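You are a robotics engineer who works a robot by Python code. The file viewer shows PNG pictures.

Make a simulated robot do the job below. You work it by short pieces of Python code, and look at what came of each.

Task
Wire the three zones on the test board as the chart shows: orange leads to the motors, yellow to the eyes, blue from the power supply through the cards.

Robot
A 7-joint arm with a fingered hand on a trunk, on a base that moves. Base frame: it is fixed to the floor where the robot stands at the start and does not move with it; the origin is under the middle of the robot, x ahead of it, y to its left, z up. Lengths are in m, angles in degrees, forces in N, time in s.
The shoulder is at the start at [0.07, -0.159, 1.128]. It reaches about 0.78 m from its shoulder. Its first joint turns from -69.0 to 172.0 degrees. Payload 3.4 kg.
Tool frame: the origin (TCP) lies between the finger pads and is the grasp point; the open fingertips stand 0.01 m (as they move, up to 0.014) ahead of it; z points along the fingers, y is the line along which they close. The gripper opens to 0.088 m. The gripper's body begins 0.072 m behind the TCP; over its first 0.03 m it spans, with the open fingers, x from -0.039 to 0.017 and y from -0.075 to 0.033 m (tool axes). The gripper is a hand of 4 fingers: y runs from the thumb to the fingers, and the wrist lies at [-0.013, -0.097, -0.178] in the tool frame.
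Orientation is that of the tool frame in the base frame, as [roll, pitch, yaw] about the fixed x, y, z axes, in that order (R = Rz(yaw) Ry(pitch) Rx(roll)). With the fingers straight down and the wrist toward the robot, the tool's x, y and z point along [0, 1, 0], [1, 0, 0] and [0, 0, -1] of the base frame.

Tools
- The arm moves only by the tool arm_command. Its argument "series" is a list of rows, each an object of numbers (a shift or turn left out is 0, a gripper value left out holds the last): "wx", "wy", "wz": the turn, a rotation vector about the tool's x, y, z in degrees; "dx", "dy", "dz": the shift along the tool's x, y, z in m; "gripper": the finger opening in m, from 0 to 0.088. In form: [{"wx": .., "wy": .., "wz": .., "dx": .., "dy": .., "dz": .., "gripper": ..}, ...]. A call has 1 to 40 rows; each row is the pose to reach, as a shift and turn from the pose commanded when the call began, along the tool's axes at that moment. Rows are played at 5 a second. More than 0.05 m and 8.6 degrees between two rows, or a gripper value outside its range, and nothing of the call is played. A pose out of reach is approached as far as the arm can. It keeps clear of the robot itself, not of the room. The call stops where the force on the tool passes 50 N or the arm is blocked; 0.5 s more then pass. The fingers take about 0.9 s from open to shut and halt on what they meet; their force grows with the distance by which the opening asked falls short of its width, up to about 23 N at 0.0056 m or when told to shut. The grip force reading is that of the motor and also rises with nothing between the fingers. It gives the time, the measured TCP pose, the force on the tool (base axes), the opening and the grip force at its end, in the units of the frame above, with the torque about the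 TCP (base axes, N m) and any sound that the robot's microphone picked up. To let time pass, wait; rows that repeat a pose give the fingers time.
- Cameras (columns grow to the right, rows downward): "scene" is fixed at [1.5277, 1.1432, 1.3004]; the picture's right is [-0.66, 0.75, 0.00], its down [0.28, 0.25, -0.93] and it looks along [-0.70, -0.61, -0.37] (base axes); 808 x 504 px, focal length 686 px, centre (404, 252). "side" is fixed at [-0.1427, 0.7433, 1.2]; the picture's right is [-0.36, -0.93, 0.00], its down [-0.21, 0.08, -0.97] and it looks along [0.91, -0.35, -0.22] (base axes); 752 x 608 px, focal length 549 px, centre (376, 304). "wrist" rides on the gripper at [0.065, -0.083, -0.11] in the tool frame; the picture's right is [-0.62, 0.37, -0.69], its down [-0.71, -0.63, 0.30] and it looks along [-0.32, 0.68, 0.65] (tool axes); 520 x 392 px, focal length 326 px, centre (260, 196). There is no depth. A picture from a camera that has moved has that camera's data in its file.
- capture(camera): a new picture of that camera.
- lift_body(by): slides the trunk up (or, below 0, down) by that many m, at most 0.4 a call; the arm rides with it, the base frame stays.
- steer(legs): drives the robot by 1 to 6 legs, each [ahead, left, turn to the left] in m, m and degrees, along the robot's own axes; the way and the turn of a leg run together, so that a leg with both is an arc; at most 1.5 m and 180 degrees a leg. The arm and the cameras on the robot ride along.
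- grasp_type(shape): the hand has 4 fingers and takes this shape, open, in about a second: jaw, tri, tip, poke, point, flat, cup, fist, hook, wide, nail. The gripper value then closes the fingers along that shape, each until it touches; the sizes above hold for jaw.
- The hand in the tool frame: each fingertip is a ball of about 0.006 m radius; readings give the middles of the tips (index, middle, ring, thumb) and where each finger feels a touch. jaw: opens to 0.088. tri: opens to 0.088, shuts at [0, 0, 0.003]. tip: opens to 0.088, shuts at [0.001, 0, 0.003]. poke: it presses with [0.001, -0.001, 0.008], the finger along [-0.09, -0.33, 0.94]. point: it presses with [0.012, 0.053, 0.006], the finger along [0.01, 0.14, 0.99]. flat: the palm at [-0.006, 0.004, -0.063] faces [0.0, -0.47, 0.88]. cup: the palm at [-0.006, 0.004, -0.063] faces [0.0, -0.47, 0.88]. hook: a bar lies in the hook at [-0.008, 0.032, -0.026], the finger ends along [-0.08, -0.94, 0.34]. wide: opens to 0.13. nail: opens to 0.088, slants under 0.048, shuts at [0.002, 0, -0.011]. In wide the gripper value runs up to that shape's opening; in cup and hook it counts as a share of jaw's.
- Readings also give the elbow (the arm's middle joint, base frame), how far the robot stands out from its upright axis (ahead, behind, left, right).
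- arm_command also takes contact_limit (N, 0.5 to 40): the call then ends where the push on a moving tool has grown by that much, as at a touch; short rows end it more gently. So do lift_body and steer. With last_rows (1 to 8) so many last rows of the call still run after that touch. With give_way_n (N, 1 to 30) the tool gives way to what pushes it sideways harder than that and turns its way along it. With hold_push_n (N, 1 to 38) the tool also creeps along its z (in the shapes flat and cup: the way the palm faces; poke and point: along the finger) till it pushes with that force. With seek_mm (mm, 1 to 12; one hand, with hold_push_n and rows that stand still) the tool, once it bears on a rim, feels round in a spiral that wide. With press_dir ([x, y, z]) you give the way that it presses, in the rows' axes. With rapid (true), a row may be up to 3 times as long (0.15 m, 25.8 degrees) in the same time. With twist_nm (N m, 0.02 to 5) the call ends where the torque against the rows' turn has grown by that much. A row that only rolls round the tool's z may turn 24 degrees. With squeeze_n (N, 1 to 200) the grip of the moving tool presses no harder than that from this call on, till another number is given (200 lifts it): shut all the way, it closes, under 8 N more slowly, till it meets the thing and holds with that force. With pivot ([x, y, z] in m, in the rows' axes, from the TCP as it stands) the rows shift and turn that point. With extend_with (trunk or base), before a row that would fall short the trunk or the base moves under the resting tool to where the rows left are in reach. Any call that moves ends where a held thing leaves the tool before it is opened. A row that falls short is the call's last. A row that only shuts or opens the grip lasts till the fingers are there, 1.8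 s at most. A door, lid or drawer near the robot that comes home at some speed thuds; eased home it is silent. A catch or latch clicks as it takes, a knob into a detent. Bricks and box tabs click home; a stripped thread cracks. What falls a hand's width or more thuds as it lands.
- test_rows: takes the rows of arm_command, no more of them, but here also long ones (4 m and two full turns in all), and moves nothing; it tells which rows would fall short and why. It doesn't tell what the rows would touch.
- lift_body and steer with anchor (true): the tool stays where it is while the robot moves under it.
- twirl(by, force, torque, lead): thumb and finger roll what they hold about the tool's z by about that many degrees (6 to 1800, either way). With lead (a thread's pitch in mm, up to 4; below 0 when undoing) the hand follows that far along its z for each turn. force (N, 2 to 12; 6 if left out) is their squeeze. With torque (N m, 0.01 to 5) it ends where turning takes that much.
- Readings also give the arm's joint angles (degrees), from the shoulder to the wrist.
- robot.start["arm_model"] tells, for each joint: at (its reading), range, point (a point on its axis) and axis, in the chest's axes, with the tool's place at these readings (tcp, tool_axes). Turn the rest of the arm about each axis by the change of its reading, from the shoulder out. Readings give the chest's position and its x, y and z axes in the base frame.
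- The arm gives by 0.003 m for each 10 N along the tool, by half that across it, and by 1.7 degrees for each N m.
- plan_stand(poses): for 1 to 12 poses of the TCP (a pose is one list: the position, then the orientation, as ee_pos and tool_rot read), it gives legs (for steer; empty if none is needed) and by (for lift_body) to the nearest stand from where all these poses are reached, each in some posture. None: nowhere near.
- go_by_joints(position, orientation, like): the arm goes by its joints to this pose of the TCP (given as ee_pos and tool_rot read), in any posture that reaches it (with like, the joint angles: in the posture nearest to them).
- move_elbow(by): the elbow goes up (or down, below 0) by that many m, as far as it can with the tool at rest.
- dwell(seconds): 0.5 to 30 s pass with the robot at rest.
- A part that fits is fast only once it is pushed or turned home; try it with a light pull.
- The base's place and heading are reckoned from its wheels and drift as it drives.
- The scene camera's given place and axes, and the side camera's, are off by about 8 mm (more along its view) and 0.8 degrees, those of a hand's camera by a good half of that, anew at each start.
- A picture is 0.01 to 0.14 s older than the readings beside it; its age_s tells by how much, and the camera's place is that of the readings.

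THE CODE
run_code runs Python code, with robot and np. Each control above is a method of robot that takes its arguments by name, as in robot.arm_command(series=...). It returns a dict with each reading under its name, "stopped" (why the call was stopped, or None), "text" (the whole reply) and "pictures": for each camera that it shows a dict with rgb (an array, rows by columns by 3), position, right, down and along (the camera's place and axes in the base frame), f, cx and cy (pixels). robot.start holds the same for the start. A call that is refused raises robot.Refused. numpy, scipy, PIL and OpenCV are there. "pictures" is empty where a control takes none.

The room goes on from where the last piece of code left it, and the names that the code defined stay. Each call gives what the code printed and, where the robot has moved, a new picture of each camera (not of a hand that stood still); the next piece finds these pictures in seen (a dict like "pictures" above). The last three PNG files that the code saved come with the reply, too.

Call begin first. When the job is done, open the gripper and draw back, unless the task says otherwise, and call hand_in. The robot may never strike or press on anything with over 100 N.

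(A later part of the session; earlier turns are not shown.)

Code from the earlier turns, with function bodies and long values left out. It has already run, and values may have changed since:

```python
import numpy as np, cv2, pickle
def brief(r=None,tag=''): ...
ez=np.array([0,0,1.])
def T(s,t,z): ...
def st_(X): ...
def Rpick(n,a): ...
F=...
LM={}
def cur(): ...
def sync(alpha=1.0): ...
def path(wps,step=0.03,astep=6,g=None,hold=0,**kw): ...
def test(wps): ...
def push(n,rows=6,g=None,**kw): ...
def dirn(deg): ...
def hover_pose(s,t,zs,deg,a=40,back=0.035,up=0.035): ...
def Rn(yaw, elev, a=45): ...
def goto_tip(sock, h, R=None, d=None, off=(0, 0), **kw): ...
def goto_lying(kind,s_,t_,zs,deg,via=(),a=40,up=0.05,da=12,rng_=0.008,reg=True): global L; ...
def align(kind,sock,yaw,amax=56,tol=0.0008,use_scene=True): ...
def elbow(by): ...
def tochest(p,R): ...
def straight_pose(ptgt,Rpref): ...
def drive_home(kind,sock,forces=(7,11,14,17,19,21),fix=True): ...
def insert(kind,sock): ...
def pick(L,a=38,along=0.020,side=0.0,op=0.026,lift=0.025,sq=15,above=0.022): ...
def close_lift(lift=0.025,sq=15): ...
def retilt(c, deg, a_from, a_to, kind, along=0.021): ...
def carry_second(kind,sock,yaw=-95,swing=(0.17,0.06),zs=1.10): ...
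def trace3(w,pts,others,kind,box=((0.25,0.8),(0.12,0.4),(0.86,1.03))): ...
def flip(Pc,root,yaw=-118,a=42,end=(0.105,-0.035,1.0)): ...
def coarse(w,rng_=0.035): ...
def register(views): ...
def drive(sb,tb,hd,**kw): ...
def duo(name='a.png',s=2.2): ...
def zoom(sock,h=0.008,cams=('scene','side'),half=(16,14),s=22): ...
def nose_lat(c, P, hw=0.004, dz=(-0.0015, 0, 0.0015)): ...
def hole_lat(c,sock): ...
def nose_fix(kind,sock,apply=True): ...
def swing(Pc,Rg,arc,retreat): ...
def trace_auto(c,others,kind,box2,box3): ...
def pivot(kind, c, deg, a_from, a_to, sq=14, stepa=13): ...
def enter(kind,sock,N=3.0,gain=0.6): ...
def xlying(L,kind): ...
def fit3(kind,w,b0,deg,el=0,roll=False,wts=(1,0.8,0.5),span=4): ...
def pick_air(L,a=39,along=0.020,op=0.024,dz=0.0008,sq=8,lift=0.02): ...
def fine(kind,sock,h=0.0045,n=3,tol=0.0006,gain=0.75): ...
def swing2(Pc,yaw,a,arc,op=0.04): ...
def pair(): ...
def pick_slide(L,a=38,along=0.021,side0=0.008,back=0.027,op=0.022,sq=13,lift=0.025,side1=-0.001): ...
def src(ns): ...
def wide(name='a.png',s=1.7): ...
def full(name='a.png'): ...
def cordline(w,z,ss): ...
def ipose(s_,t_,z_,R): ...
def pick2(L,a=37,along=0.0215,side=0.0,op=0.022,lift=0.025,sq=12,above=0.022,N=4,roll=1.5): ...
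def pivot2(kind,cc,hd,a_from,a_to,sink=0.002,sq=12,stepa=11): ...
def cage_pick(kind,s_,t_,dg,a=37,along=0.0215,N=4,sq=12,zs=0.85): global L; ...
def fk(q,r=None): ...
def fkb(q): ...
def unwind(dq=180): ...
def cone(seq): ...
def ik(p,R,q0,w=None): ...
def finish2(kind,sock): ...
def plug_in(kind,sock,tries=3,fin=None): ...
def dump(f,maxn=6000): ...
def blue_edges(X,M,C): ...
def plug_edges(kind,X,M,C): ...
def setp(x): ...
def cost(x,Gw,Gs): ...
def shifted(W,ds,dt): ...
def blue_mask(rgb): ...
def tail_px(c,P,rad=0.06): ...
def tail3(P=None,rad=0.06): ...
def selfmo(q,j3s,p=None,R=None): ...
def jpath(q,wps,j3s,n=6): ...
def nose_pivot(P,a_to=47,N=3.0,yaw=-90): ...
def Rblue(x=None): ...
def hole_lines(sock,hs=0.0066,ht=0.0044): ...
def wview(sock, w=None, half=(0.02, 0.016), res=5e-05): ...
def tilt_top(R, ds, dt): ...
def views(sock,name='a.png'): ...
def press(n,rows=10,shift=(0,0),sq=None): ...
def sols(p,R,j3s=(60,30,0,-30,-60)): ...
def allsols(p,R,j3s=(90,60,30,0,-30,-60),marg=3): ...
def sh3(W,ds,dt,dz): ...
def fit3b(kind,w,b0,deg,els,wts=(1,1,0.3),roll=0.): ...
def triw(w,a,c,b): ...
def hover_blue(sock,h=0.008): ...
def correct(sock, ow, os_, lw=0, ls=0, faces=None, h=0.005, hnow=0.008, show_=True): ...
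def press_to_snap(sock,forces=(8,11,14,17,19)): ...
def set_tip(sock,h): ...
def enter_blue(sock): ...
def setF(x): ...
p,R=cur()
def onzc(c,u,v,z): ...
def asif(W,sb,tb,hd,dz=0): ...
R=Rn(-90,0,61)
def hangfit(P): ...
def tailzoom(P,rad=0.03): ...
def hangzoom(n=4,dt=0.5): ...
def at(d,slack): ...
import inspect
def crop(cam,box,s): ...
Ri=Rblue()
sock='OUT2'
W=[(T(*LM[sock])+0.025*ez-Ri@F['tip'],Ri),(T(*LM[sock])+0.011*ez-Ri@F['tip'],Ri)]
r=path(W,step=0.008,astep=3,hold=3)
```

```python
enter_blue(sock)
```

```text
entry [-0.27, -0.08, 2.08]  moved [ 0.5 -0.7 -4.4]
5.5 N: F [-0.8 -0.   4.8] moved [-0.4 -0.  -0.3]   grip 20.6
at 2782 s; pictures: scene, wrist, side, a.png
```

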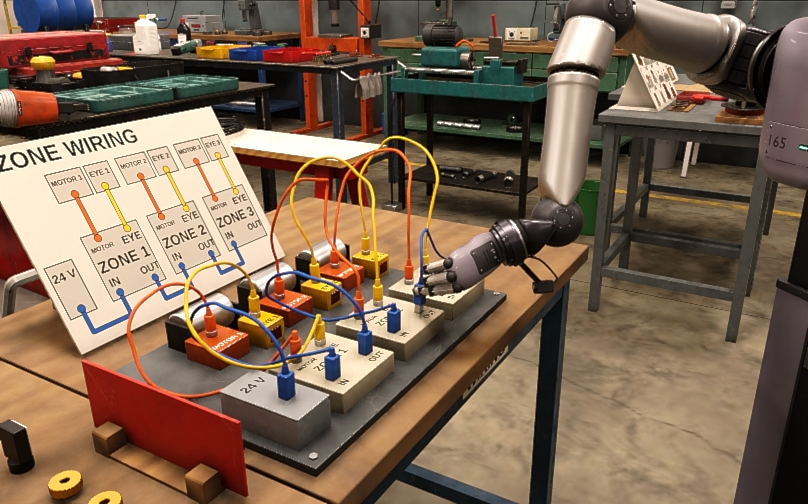

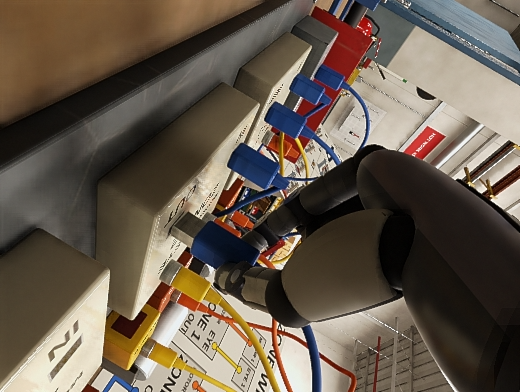

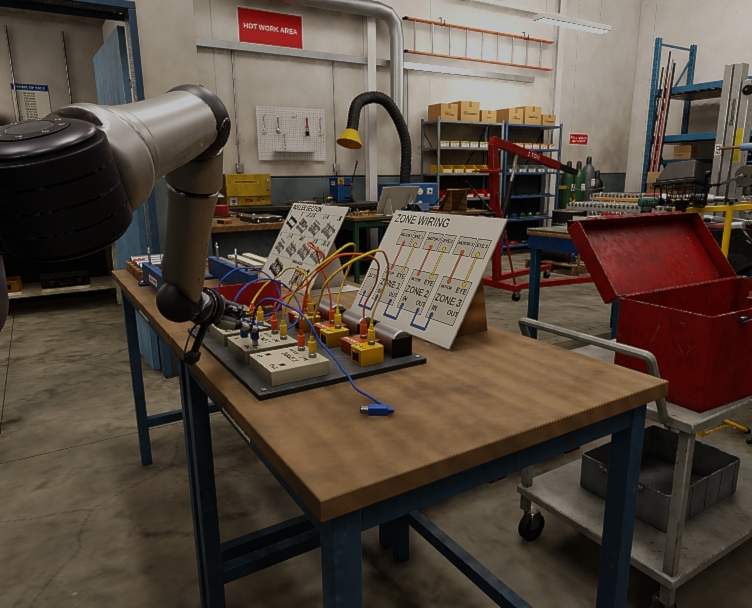

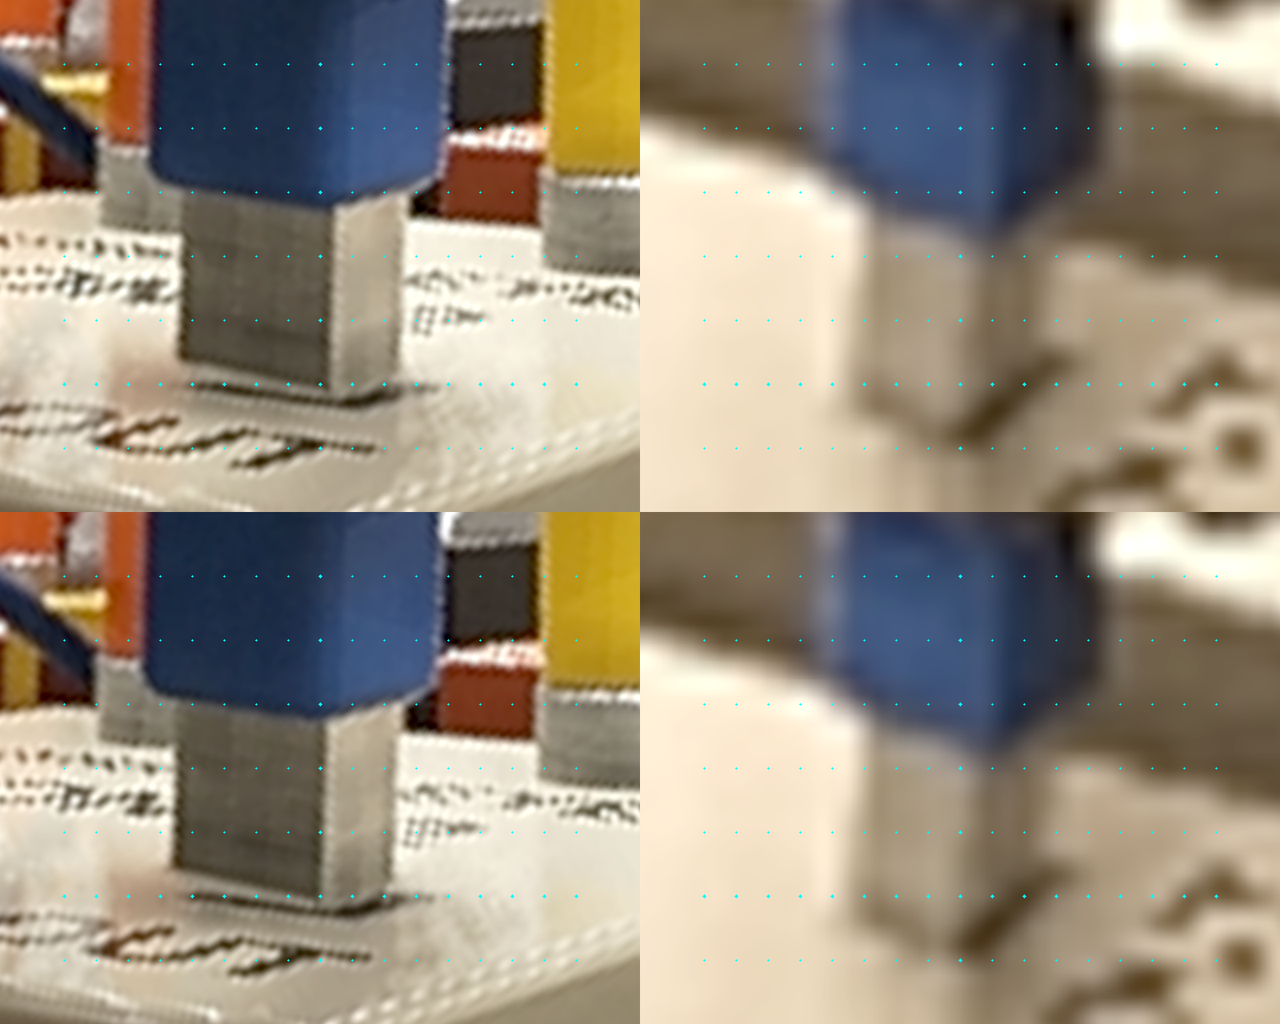

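```python
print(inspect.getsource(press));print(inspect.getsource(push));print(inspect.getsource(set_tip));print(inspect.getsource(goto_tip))
sync();p,R=cur();r=path([(p+0.0035*ez,R)],step=0.002,hold=3);brief();w=views(sock)
```

```text
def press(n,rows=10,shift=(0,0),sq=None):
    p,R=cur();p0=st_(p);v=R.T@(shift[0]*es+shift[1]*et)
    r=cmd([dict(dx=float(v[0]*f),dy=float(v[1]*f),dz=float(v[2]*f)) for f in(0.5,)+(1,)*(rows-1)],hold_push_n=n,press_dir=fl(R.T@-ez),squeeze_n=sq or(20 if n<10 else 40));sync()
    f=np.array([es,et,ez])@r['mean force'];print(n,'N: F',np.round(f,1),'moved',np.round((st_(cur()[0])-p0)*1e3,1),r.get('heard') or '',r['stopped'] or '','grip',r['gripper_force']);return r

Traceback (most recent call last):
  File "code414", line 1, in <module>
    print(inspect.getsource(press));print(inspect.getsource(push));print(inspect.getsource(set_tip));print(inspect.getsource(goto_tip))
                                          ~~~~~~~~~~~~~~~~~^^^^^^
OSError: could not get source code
at 2782 s; pictures: none, as the robot has not moved
```

```python
sync();p,R=cur();r=path([(p+0.0035*ez,R)],step=0.002,hold=3);brief();w=views(sock)
```

```text
p [0.9004, 0.6951, 0.9292] [179.9, 63.6, 111.6] F [-0.2, -0.3, 1.0] w 0.0066 8.9 q [112, 2, 19, 96, 22, 58, -98]  {'mean force': [0.13, 0.04, 0.2], 'touch': [[0.0008, 0.005, 0.0038], None, None, [0.0018, -0.0089, 0.0028]]}
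at 2783 s; pictures: scene, wrist, side, a.png
```

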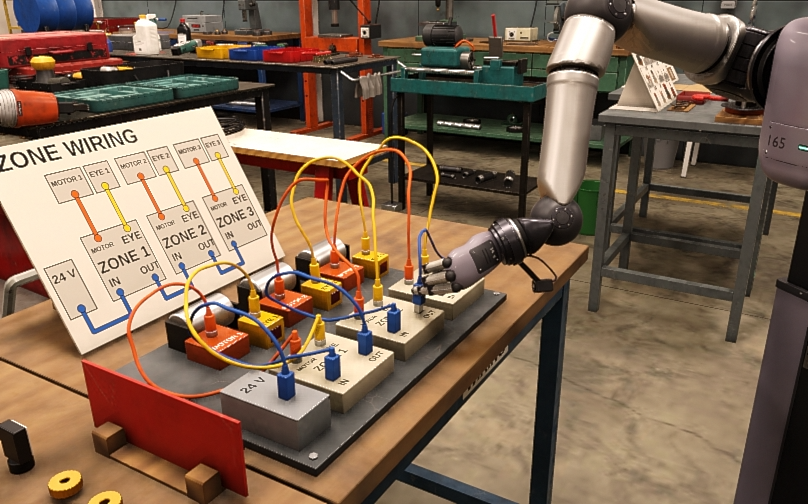

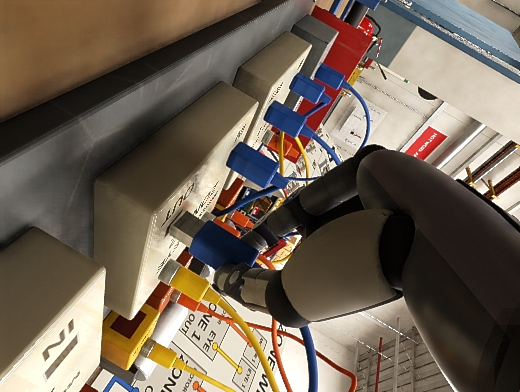

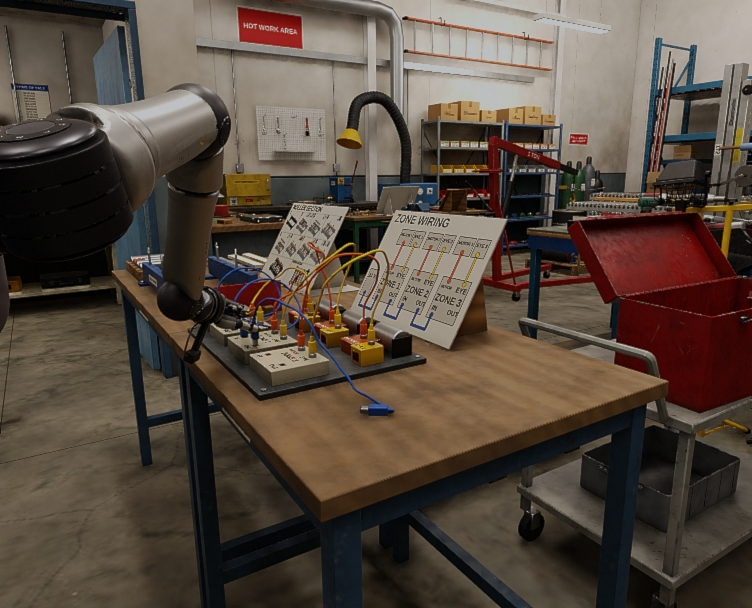

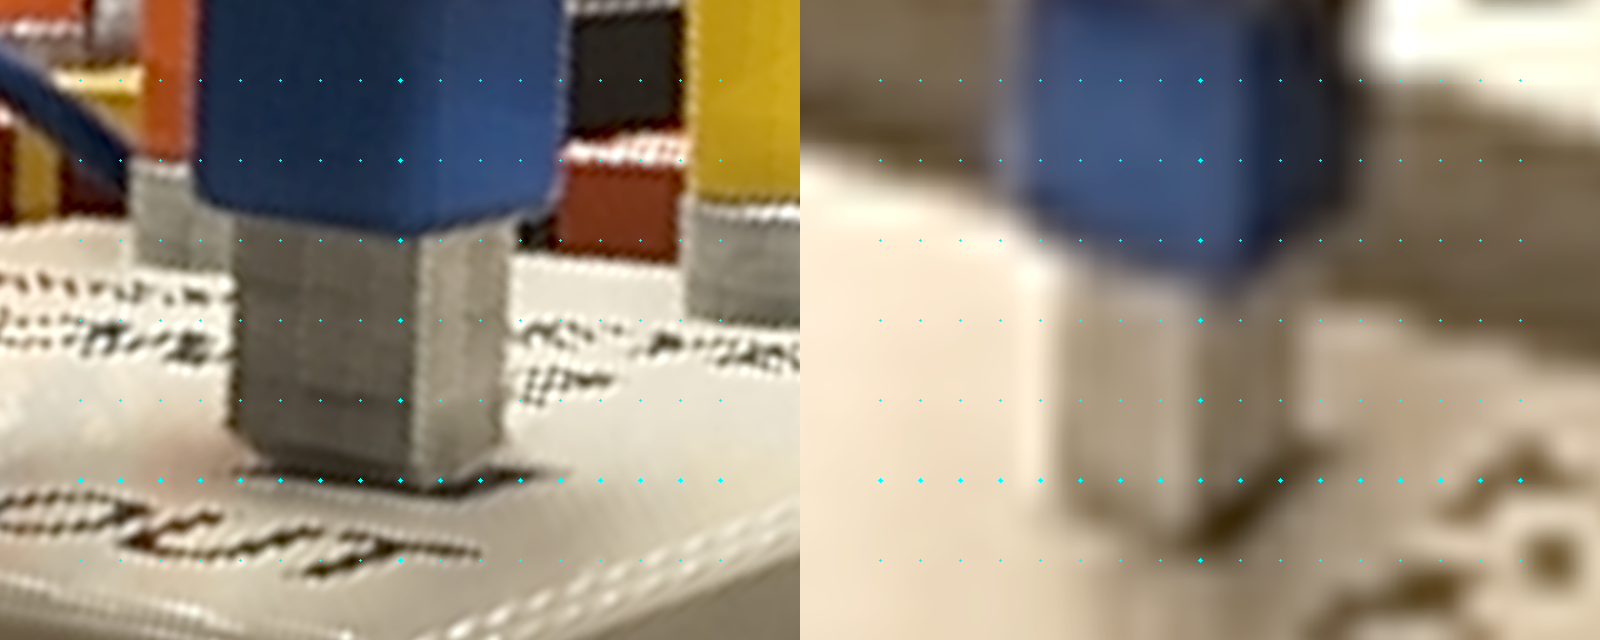

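```python
set_tip(sock,0.001)
w=correct(sock,-1.45,-1.3,0.8,1.5,faces=None,h=0.002,hnow=0.001)
```

```text
rs [[-0.83, 0.56], [-0.5, -0.87]] offset [2.   0.36] lean [-1.5 -0.8] phi0 34.4 yaw err 0
at 2784 s; pictures: scene, wrist, side, a.png
```

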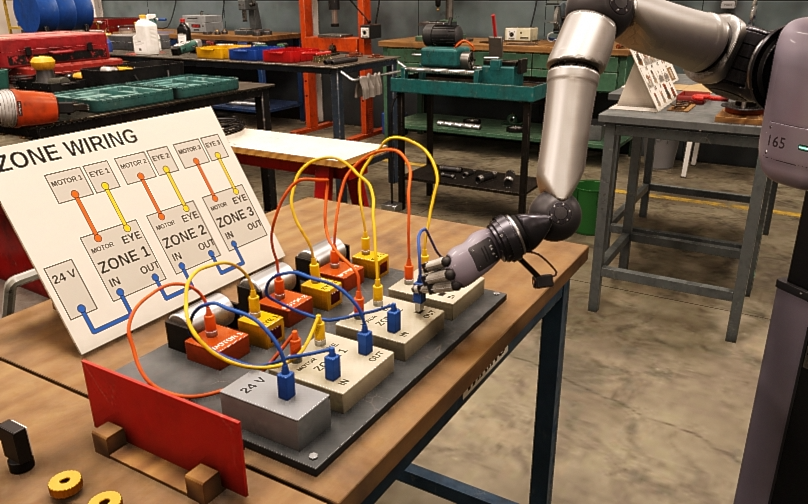

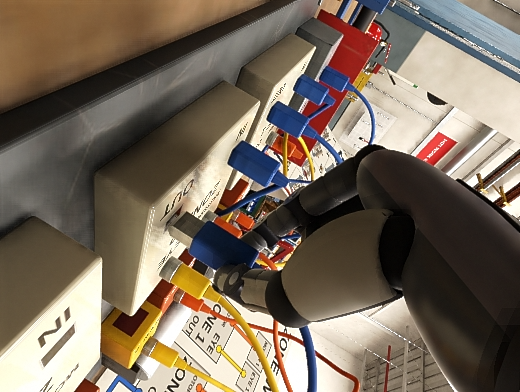

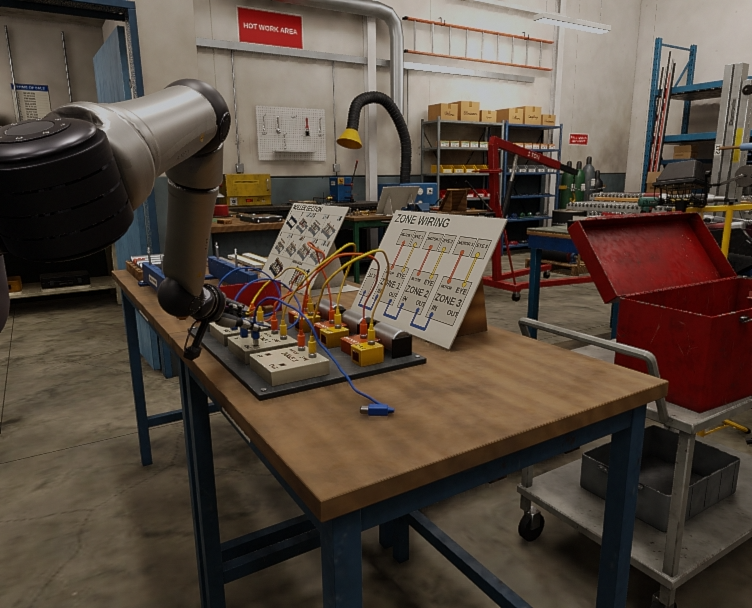

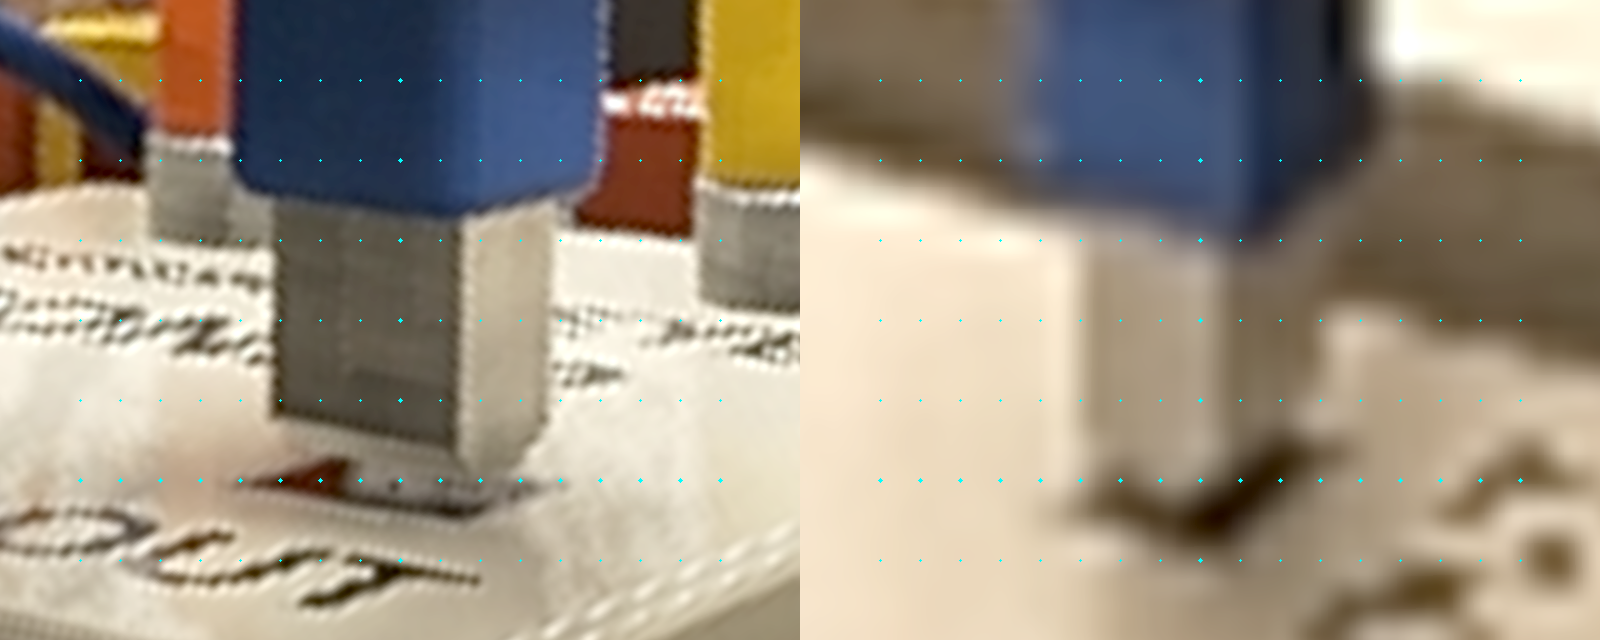

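```python
enter_blue(sock)
```

```text
entry [0.43, 0.16, 1.32]  moved [-0.5  0.7 -6.9]
5.5 N: F [-0.  -0.1  3.5] moved [-0.2 -0.5 -4. ]   grip 20.0
at 2789 s; pictures: scene, wrist, side, a.png
```

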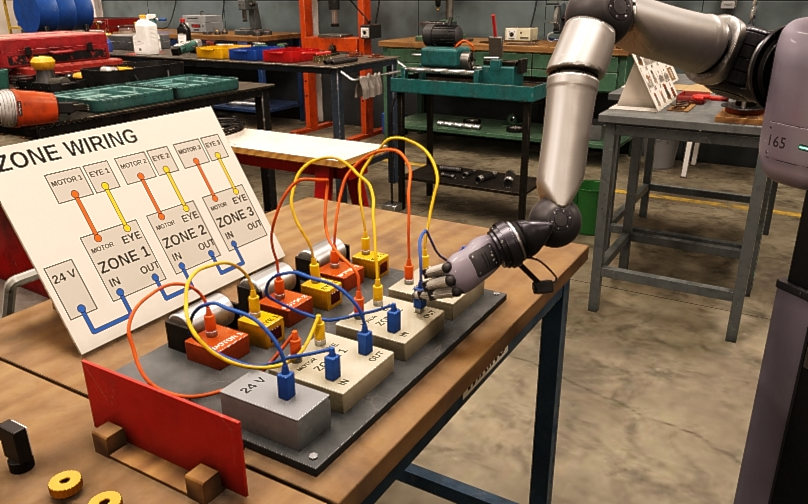

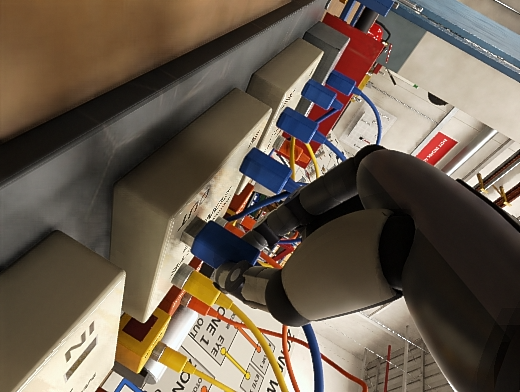

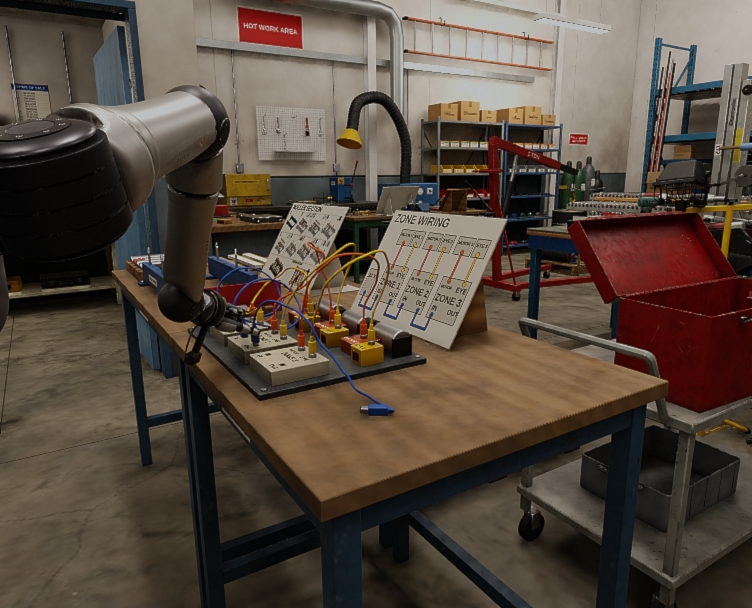

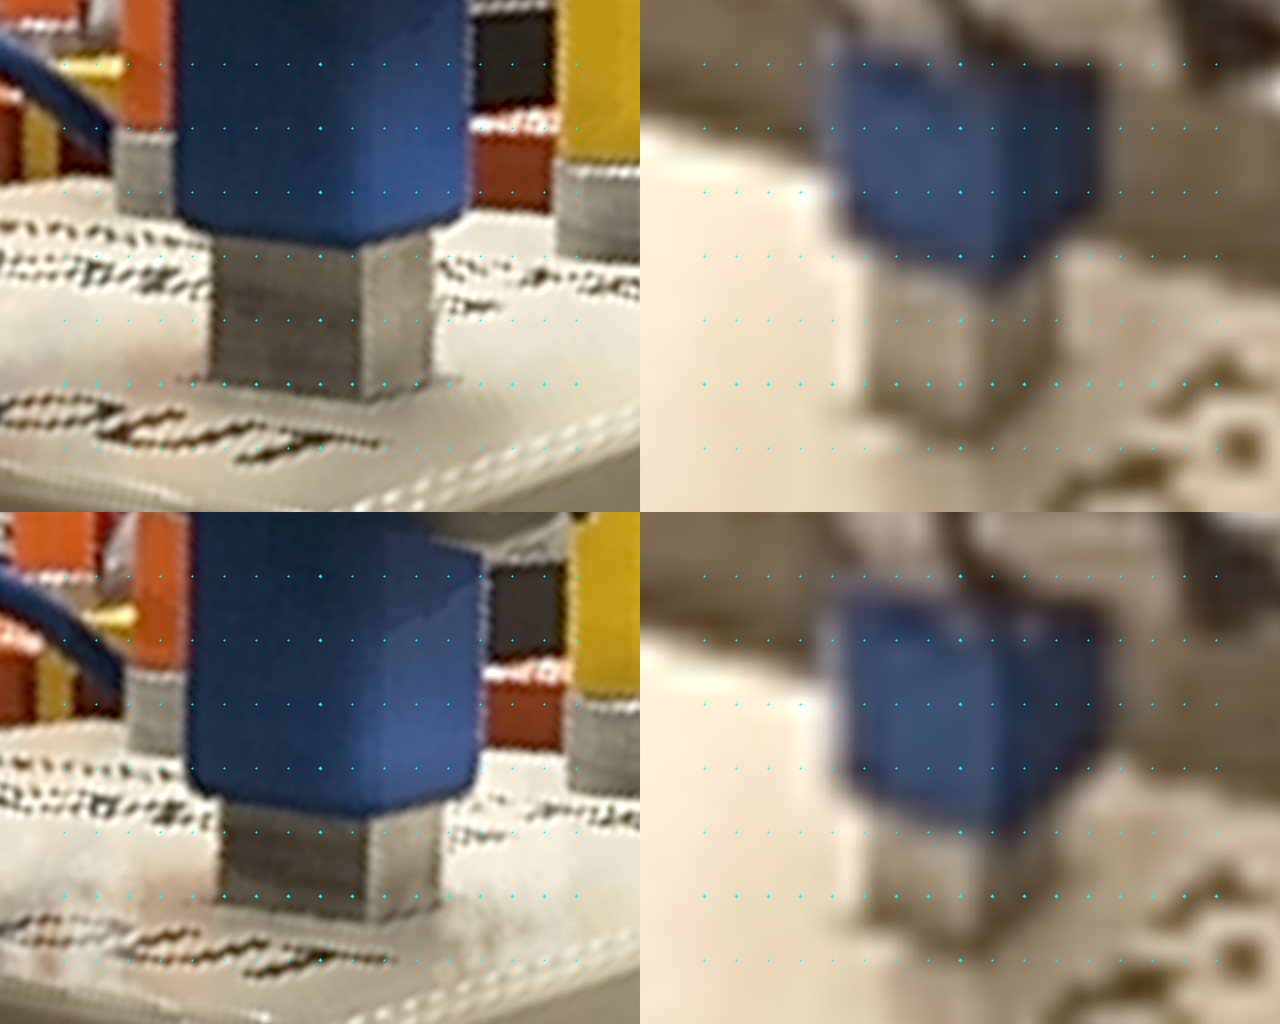

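```python
ok=press_to_snap(sock);print(ok)
```

```text
8 N: F [-0.  -0.3  6.4] moved [ 0.1  0.8 -1.1]   grip 20.5
11 N: F [ 0.7 -0.3  9.3] moved [ 1.7 -0.9 -2.5]   grip 23.0
14 N: F [ 0.   0.3 11. ] moved [-2.6  0.4 -4.2] snap  grip 23.2
True
at 2795 s; pictures: scene, wrist, side, a.png
```

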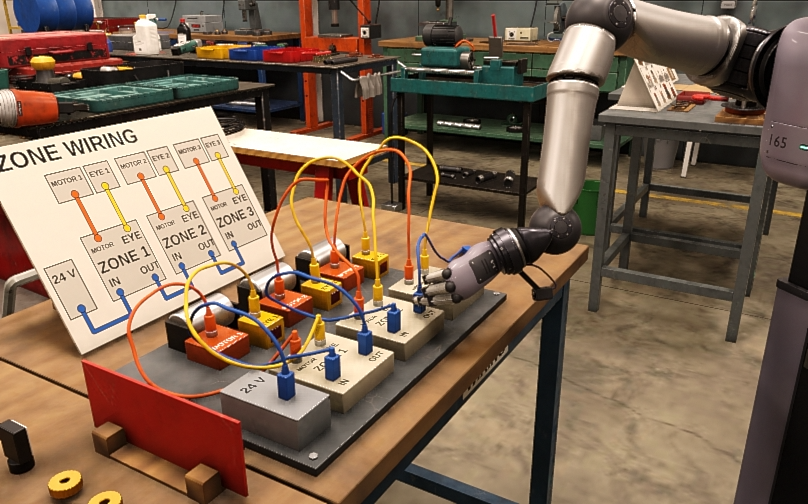

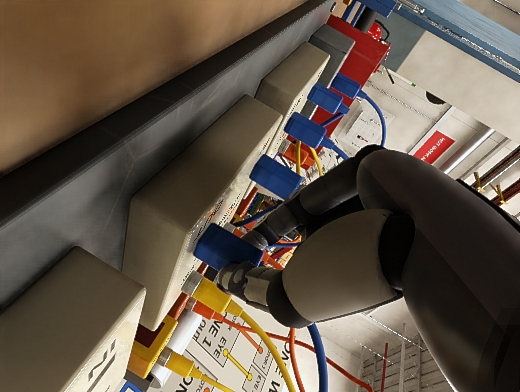

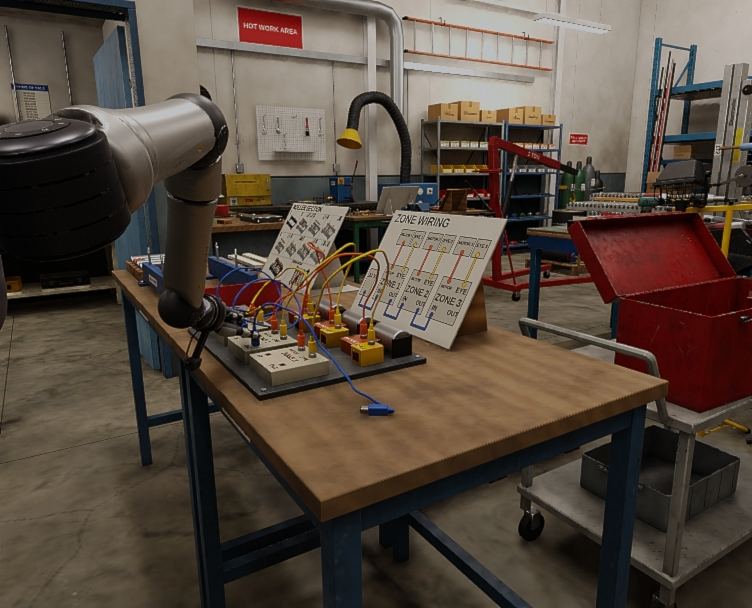

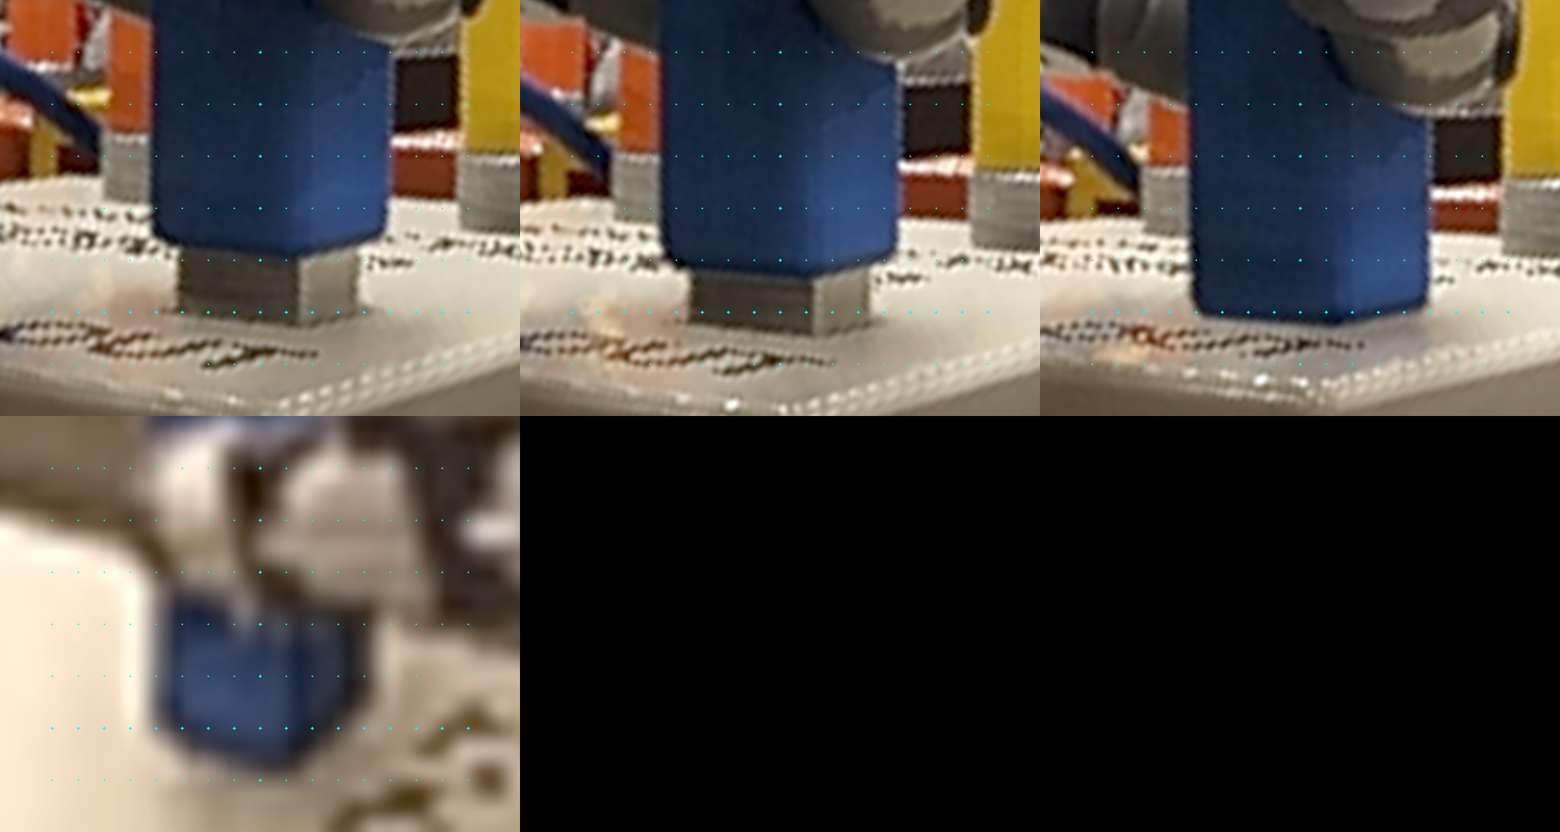

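```python
x=finish2('b',sock);brief()
```

```text
standing OUT2 lean [2.4 3.3] gap mm 0.6 [-0.4 -0. ] 73
 p [0.8889, 0.7239, 0.9273] [-176.7, 62.7, 114.7] F [-0.1, 0.0, 0.6] w 0.0271 0.1 q [113, -1, 20, 99, 26, 60, -99]  {'mean force': [-0.5, 0.11, 0.48]}
at 2802 s; pictures: scene, wrist, side
```

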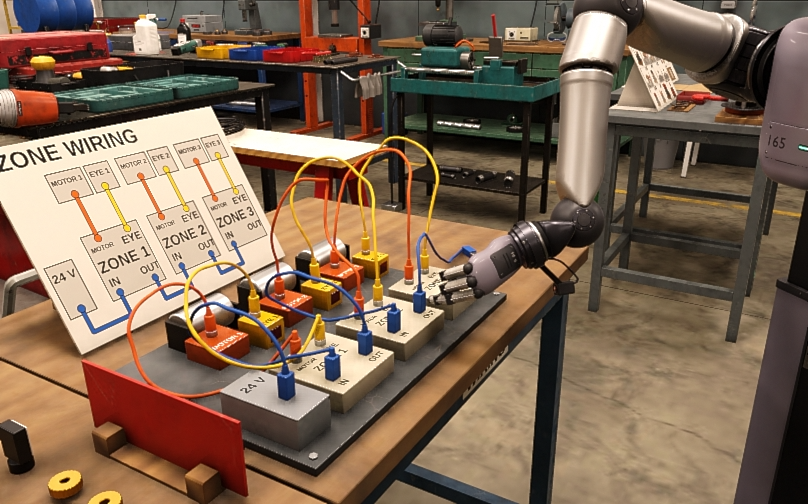

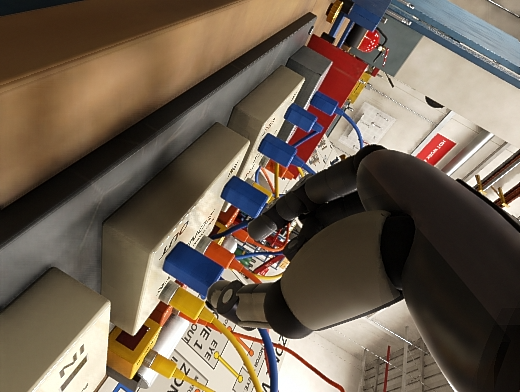

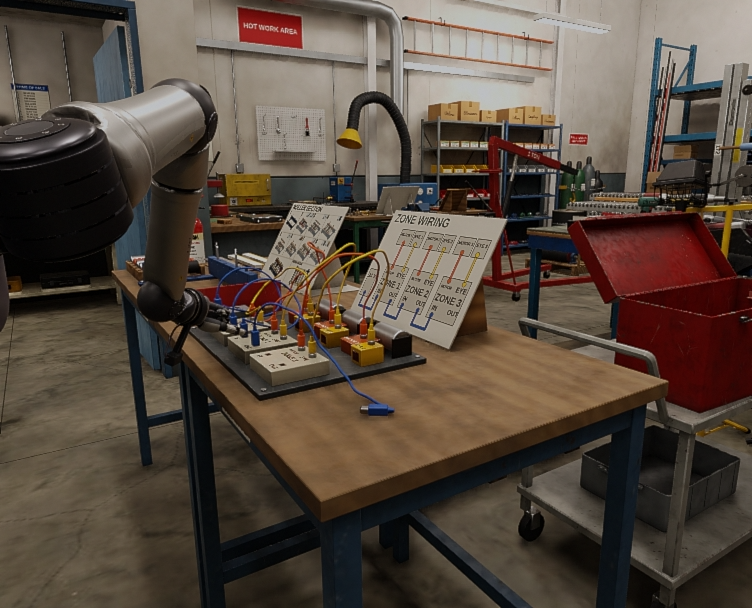

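```python
p,R=cur();q=st_(p)
r=path([(T(q[0],0.02,0.96),Rn(-90,-90,55)),(T(0.45,0.005,1.03),Rn(-90,-90,45))],step=0.02,hold=1);brief();print(r['stopped'])
elbow(0.3);sync();brief()
print(tail3(T(0.156,0.155,0.857)))
```

```text
p [0.8589, 0.7589, 1.0319] [179.9, 45.1, 108.8] F [0.3, -0.8, -0.4] w 0.0271 0.1 q [137, 8, 29, 113, 46, 45, -107]  
None
elbow [0.5575, 0.7926, 1.3975] [140, -1, 21, 113, 45, 37, -96] 
 p [0.8599, 0.7589, 1.0314] [179.9, 45.3, 109.0] F [-0.1, -0.2, -0.1] w 0.0271 0.1 q [141, -1, 22, 113, 45, 37, -96]  {'out of reach, approached as far as the arm can': 'row 1'}
(array([0.1418, 0.1631, 0.8567]), [0.0015, 0.0015])
at 2805 s; pictures: scene, wrist, side
```

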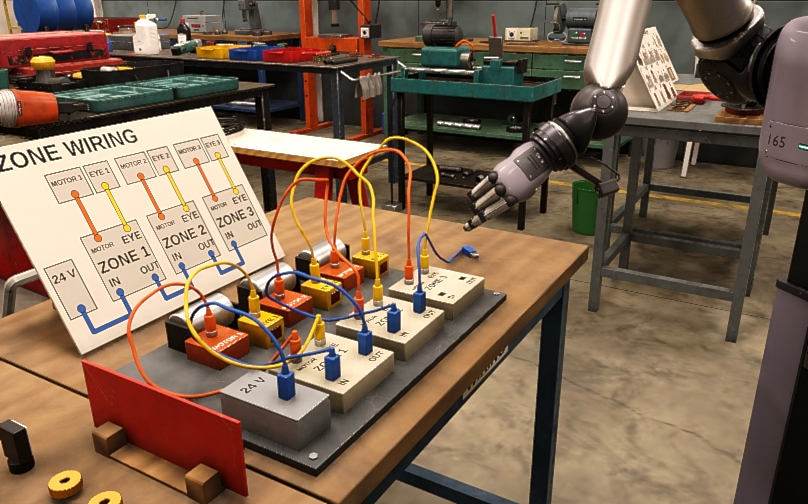

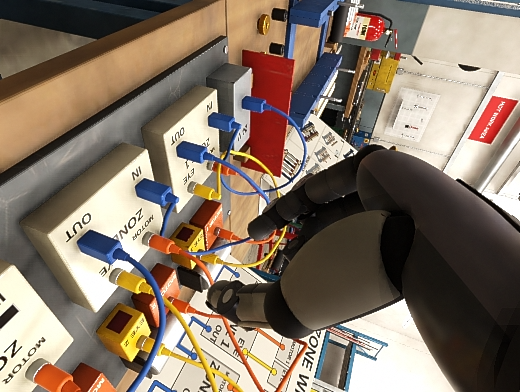

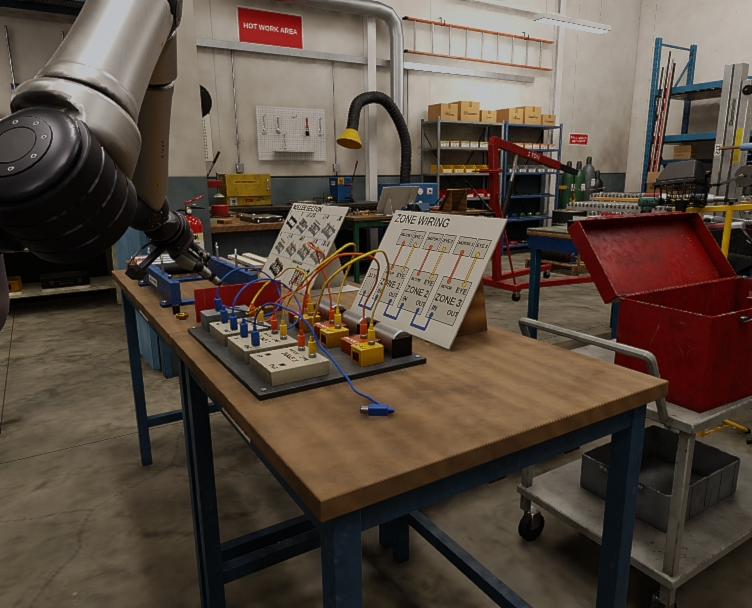

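```python
P=tailzoom((0.142,0.163,0.857))
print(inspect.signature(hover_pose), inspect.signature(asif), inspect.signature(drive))
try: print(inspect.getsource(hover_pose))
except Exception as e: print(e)
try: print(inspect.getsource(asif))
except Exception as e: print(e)
for hd in(-60,-75,-90):
  for a in (45,60,75):
    hp=hover_pose(0.142,0.163,0.85,hd,a=a,up=0.05,back=0.04)
    W=[(T(0.40,0.0,1.06),Rn(-90,-80,45)),(T(0.30,0.02,1.06),Rpick(dirn(-95),95)),(T(0.2,0.08,1.0),Rpick(dirn(-85),80)),hp]
    print(hd,a,np.round(st_(hp[0]),3),str(test(W))[:300])
```

```text
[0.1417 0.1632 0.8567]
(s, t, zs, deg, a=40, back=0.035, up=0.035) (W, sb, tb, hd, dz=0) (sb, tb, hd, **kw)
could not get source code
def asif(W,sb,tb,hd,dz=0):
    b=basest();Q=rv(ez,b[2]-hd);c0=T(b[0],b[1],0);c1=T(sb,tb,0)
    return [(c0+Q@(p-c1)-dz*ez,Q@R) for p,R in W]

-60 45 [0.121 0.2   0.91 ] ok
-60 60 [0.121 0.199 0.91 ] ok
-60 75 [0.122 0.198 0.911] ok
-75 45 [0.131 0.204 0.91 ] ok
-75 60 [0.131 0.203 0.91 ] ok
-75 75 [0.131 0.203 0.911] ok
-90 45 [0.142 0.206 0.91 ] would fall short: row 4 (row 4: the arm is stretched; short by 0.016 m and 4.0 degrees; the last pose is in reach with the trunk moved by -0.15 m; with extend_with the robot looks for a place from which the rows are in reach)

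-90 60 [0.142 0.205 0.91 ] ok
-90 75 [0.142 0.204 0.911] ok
at 2805 s; pictures: scene, wrist, side, a.png
```

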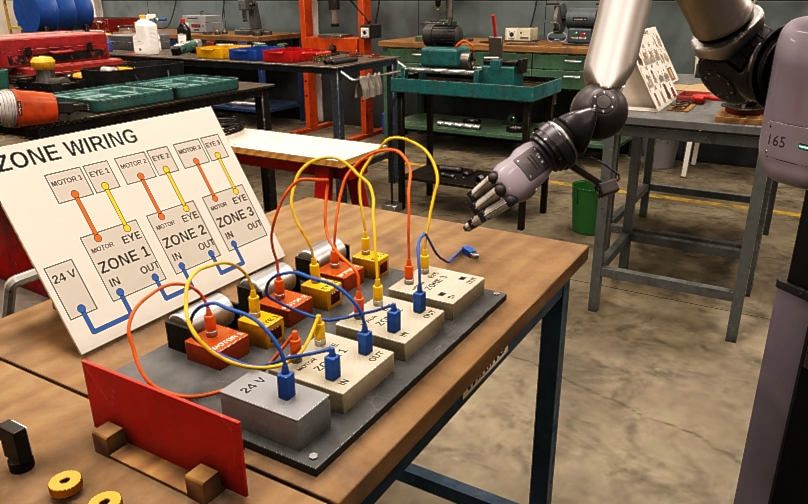

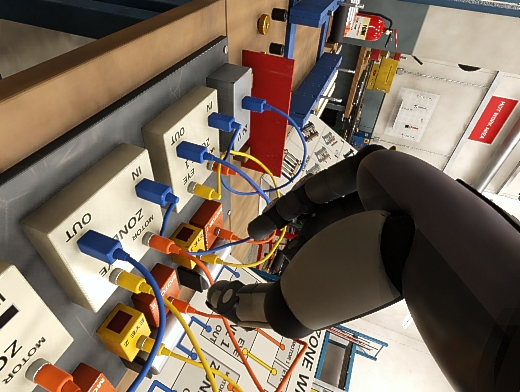

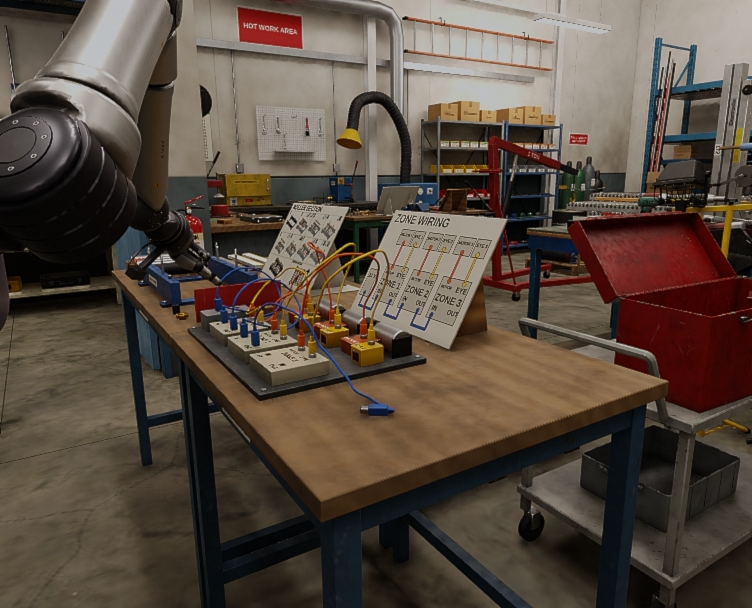

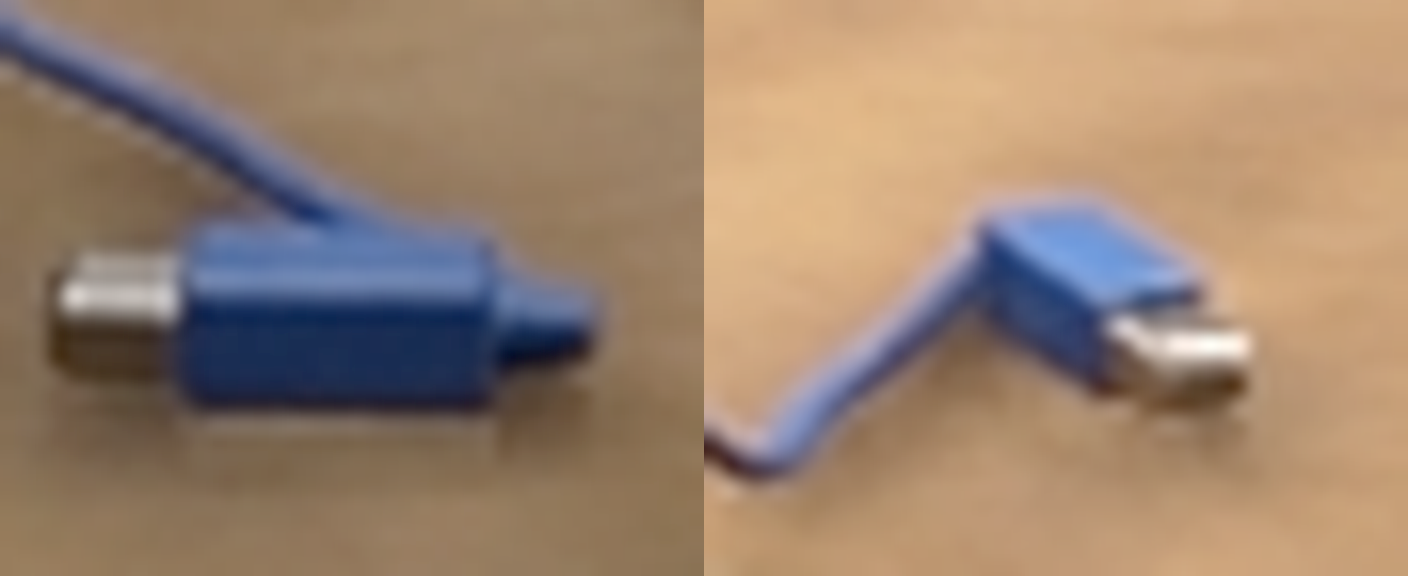

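```python
via=[(T(0.40,0.0,1.06),Rn(-90,-80,45)),(T(0.29,0.01,1.06),Rpick(dirn(-90),100)),(T(0.17,0.08,1.01),Rpick(dirn(-75),80))]
print(test(via));r=path(via,hold=1);brief();print(r['stopped'])
L=goto_lying('b',0.146,0.156,0.85,-62,a=50,da=20,rng_=0.012,reg=False);brief();print({k:(np.round(v,4) if hasattr(v,'shape') else v) for k,v in L.items()})
```

```text
ok
 p [0.6211, 0.598, 1.0084] [-179.8, -10.2, 93.7] F [1.0, -0.2, -0.5] w 0.0271 0.0 q [166, 33, -33, 120, 44, -29, -102]  
None
lying [140.8 159.9 -54.    0.3   0.1  -0.4] score 82
 p [0.6171, 0.4739, 0.9091] [179.9, -40.1, 80.7] F [0.1, 0.3, -0.5] w 0.0271 0.0 q [116, 58, -12, 63, 43, -67, -80]  {'mean force': [0.09, -0.29, 0.35]}
{'X': array([0.6236, 0.5273, 0.8573]), 'M': array([[-0.0081,  0.9554,  0.2952],
       [-0.0035, -0.2952,  0.9554],
       [ 1.    ,  0.0067,  0.0057]]), 'n': array([0.2952, 0.9554, 0.0057]), 'x': array([140.7633, 159.8625, -54.0114,   0.3276,   0.0772,  -0.3858]), 'score': np.float64(81.739), 'kind': 'b', 'im': array([[[168, 131,  93],
        [168, 131,  93],
        [168, 131,  93],
        ...,
        [157, 121,  84],
        [157, 121,  84],
        [157, 121,  84]],

       [[168, 131,  93],
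        [168, 131,  93],
        [168, 131,  93],
        ...,
        [157, 121,  84],
        [157, 121,  84],
        [157, 121,  84]],

       [[168, 131,  93],
        [168, 131,  93],
        [168, 131,  93],
        ...,
        [157, 121,  84],
        [157, 121,  84],
        [157, 121,  84]],

       ...,

       [[171, 132,  93],
        [171, 132,  93],
        [171, 132,  93],
        ...,
        [166, 127,  86],
        [166, 127,  86],
        [166, 127,  86]],

       [[171, 132,  93],
        [171, 132,  93],
        [171, 132,  93],
        ...,
        [166, 127,  86],
        [166, 127,  86],
        [166, 127,  86]],

       [[171, 132,  93],
        [171, 132,  93],
        [171, 132,  93],
        ...,
        [166, 127,  86],
        [166, 127,  86],
        [166, 127,  86]]], shape=(400, 480, 3), dtype=uint8)}
at 2811 s; pictures: scene, wrist, side
```

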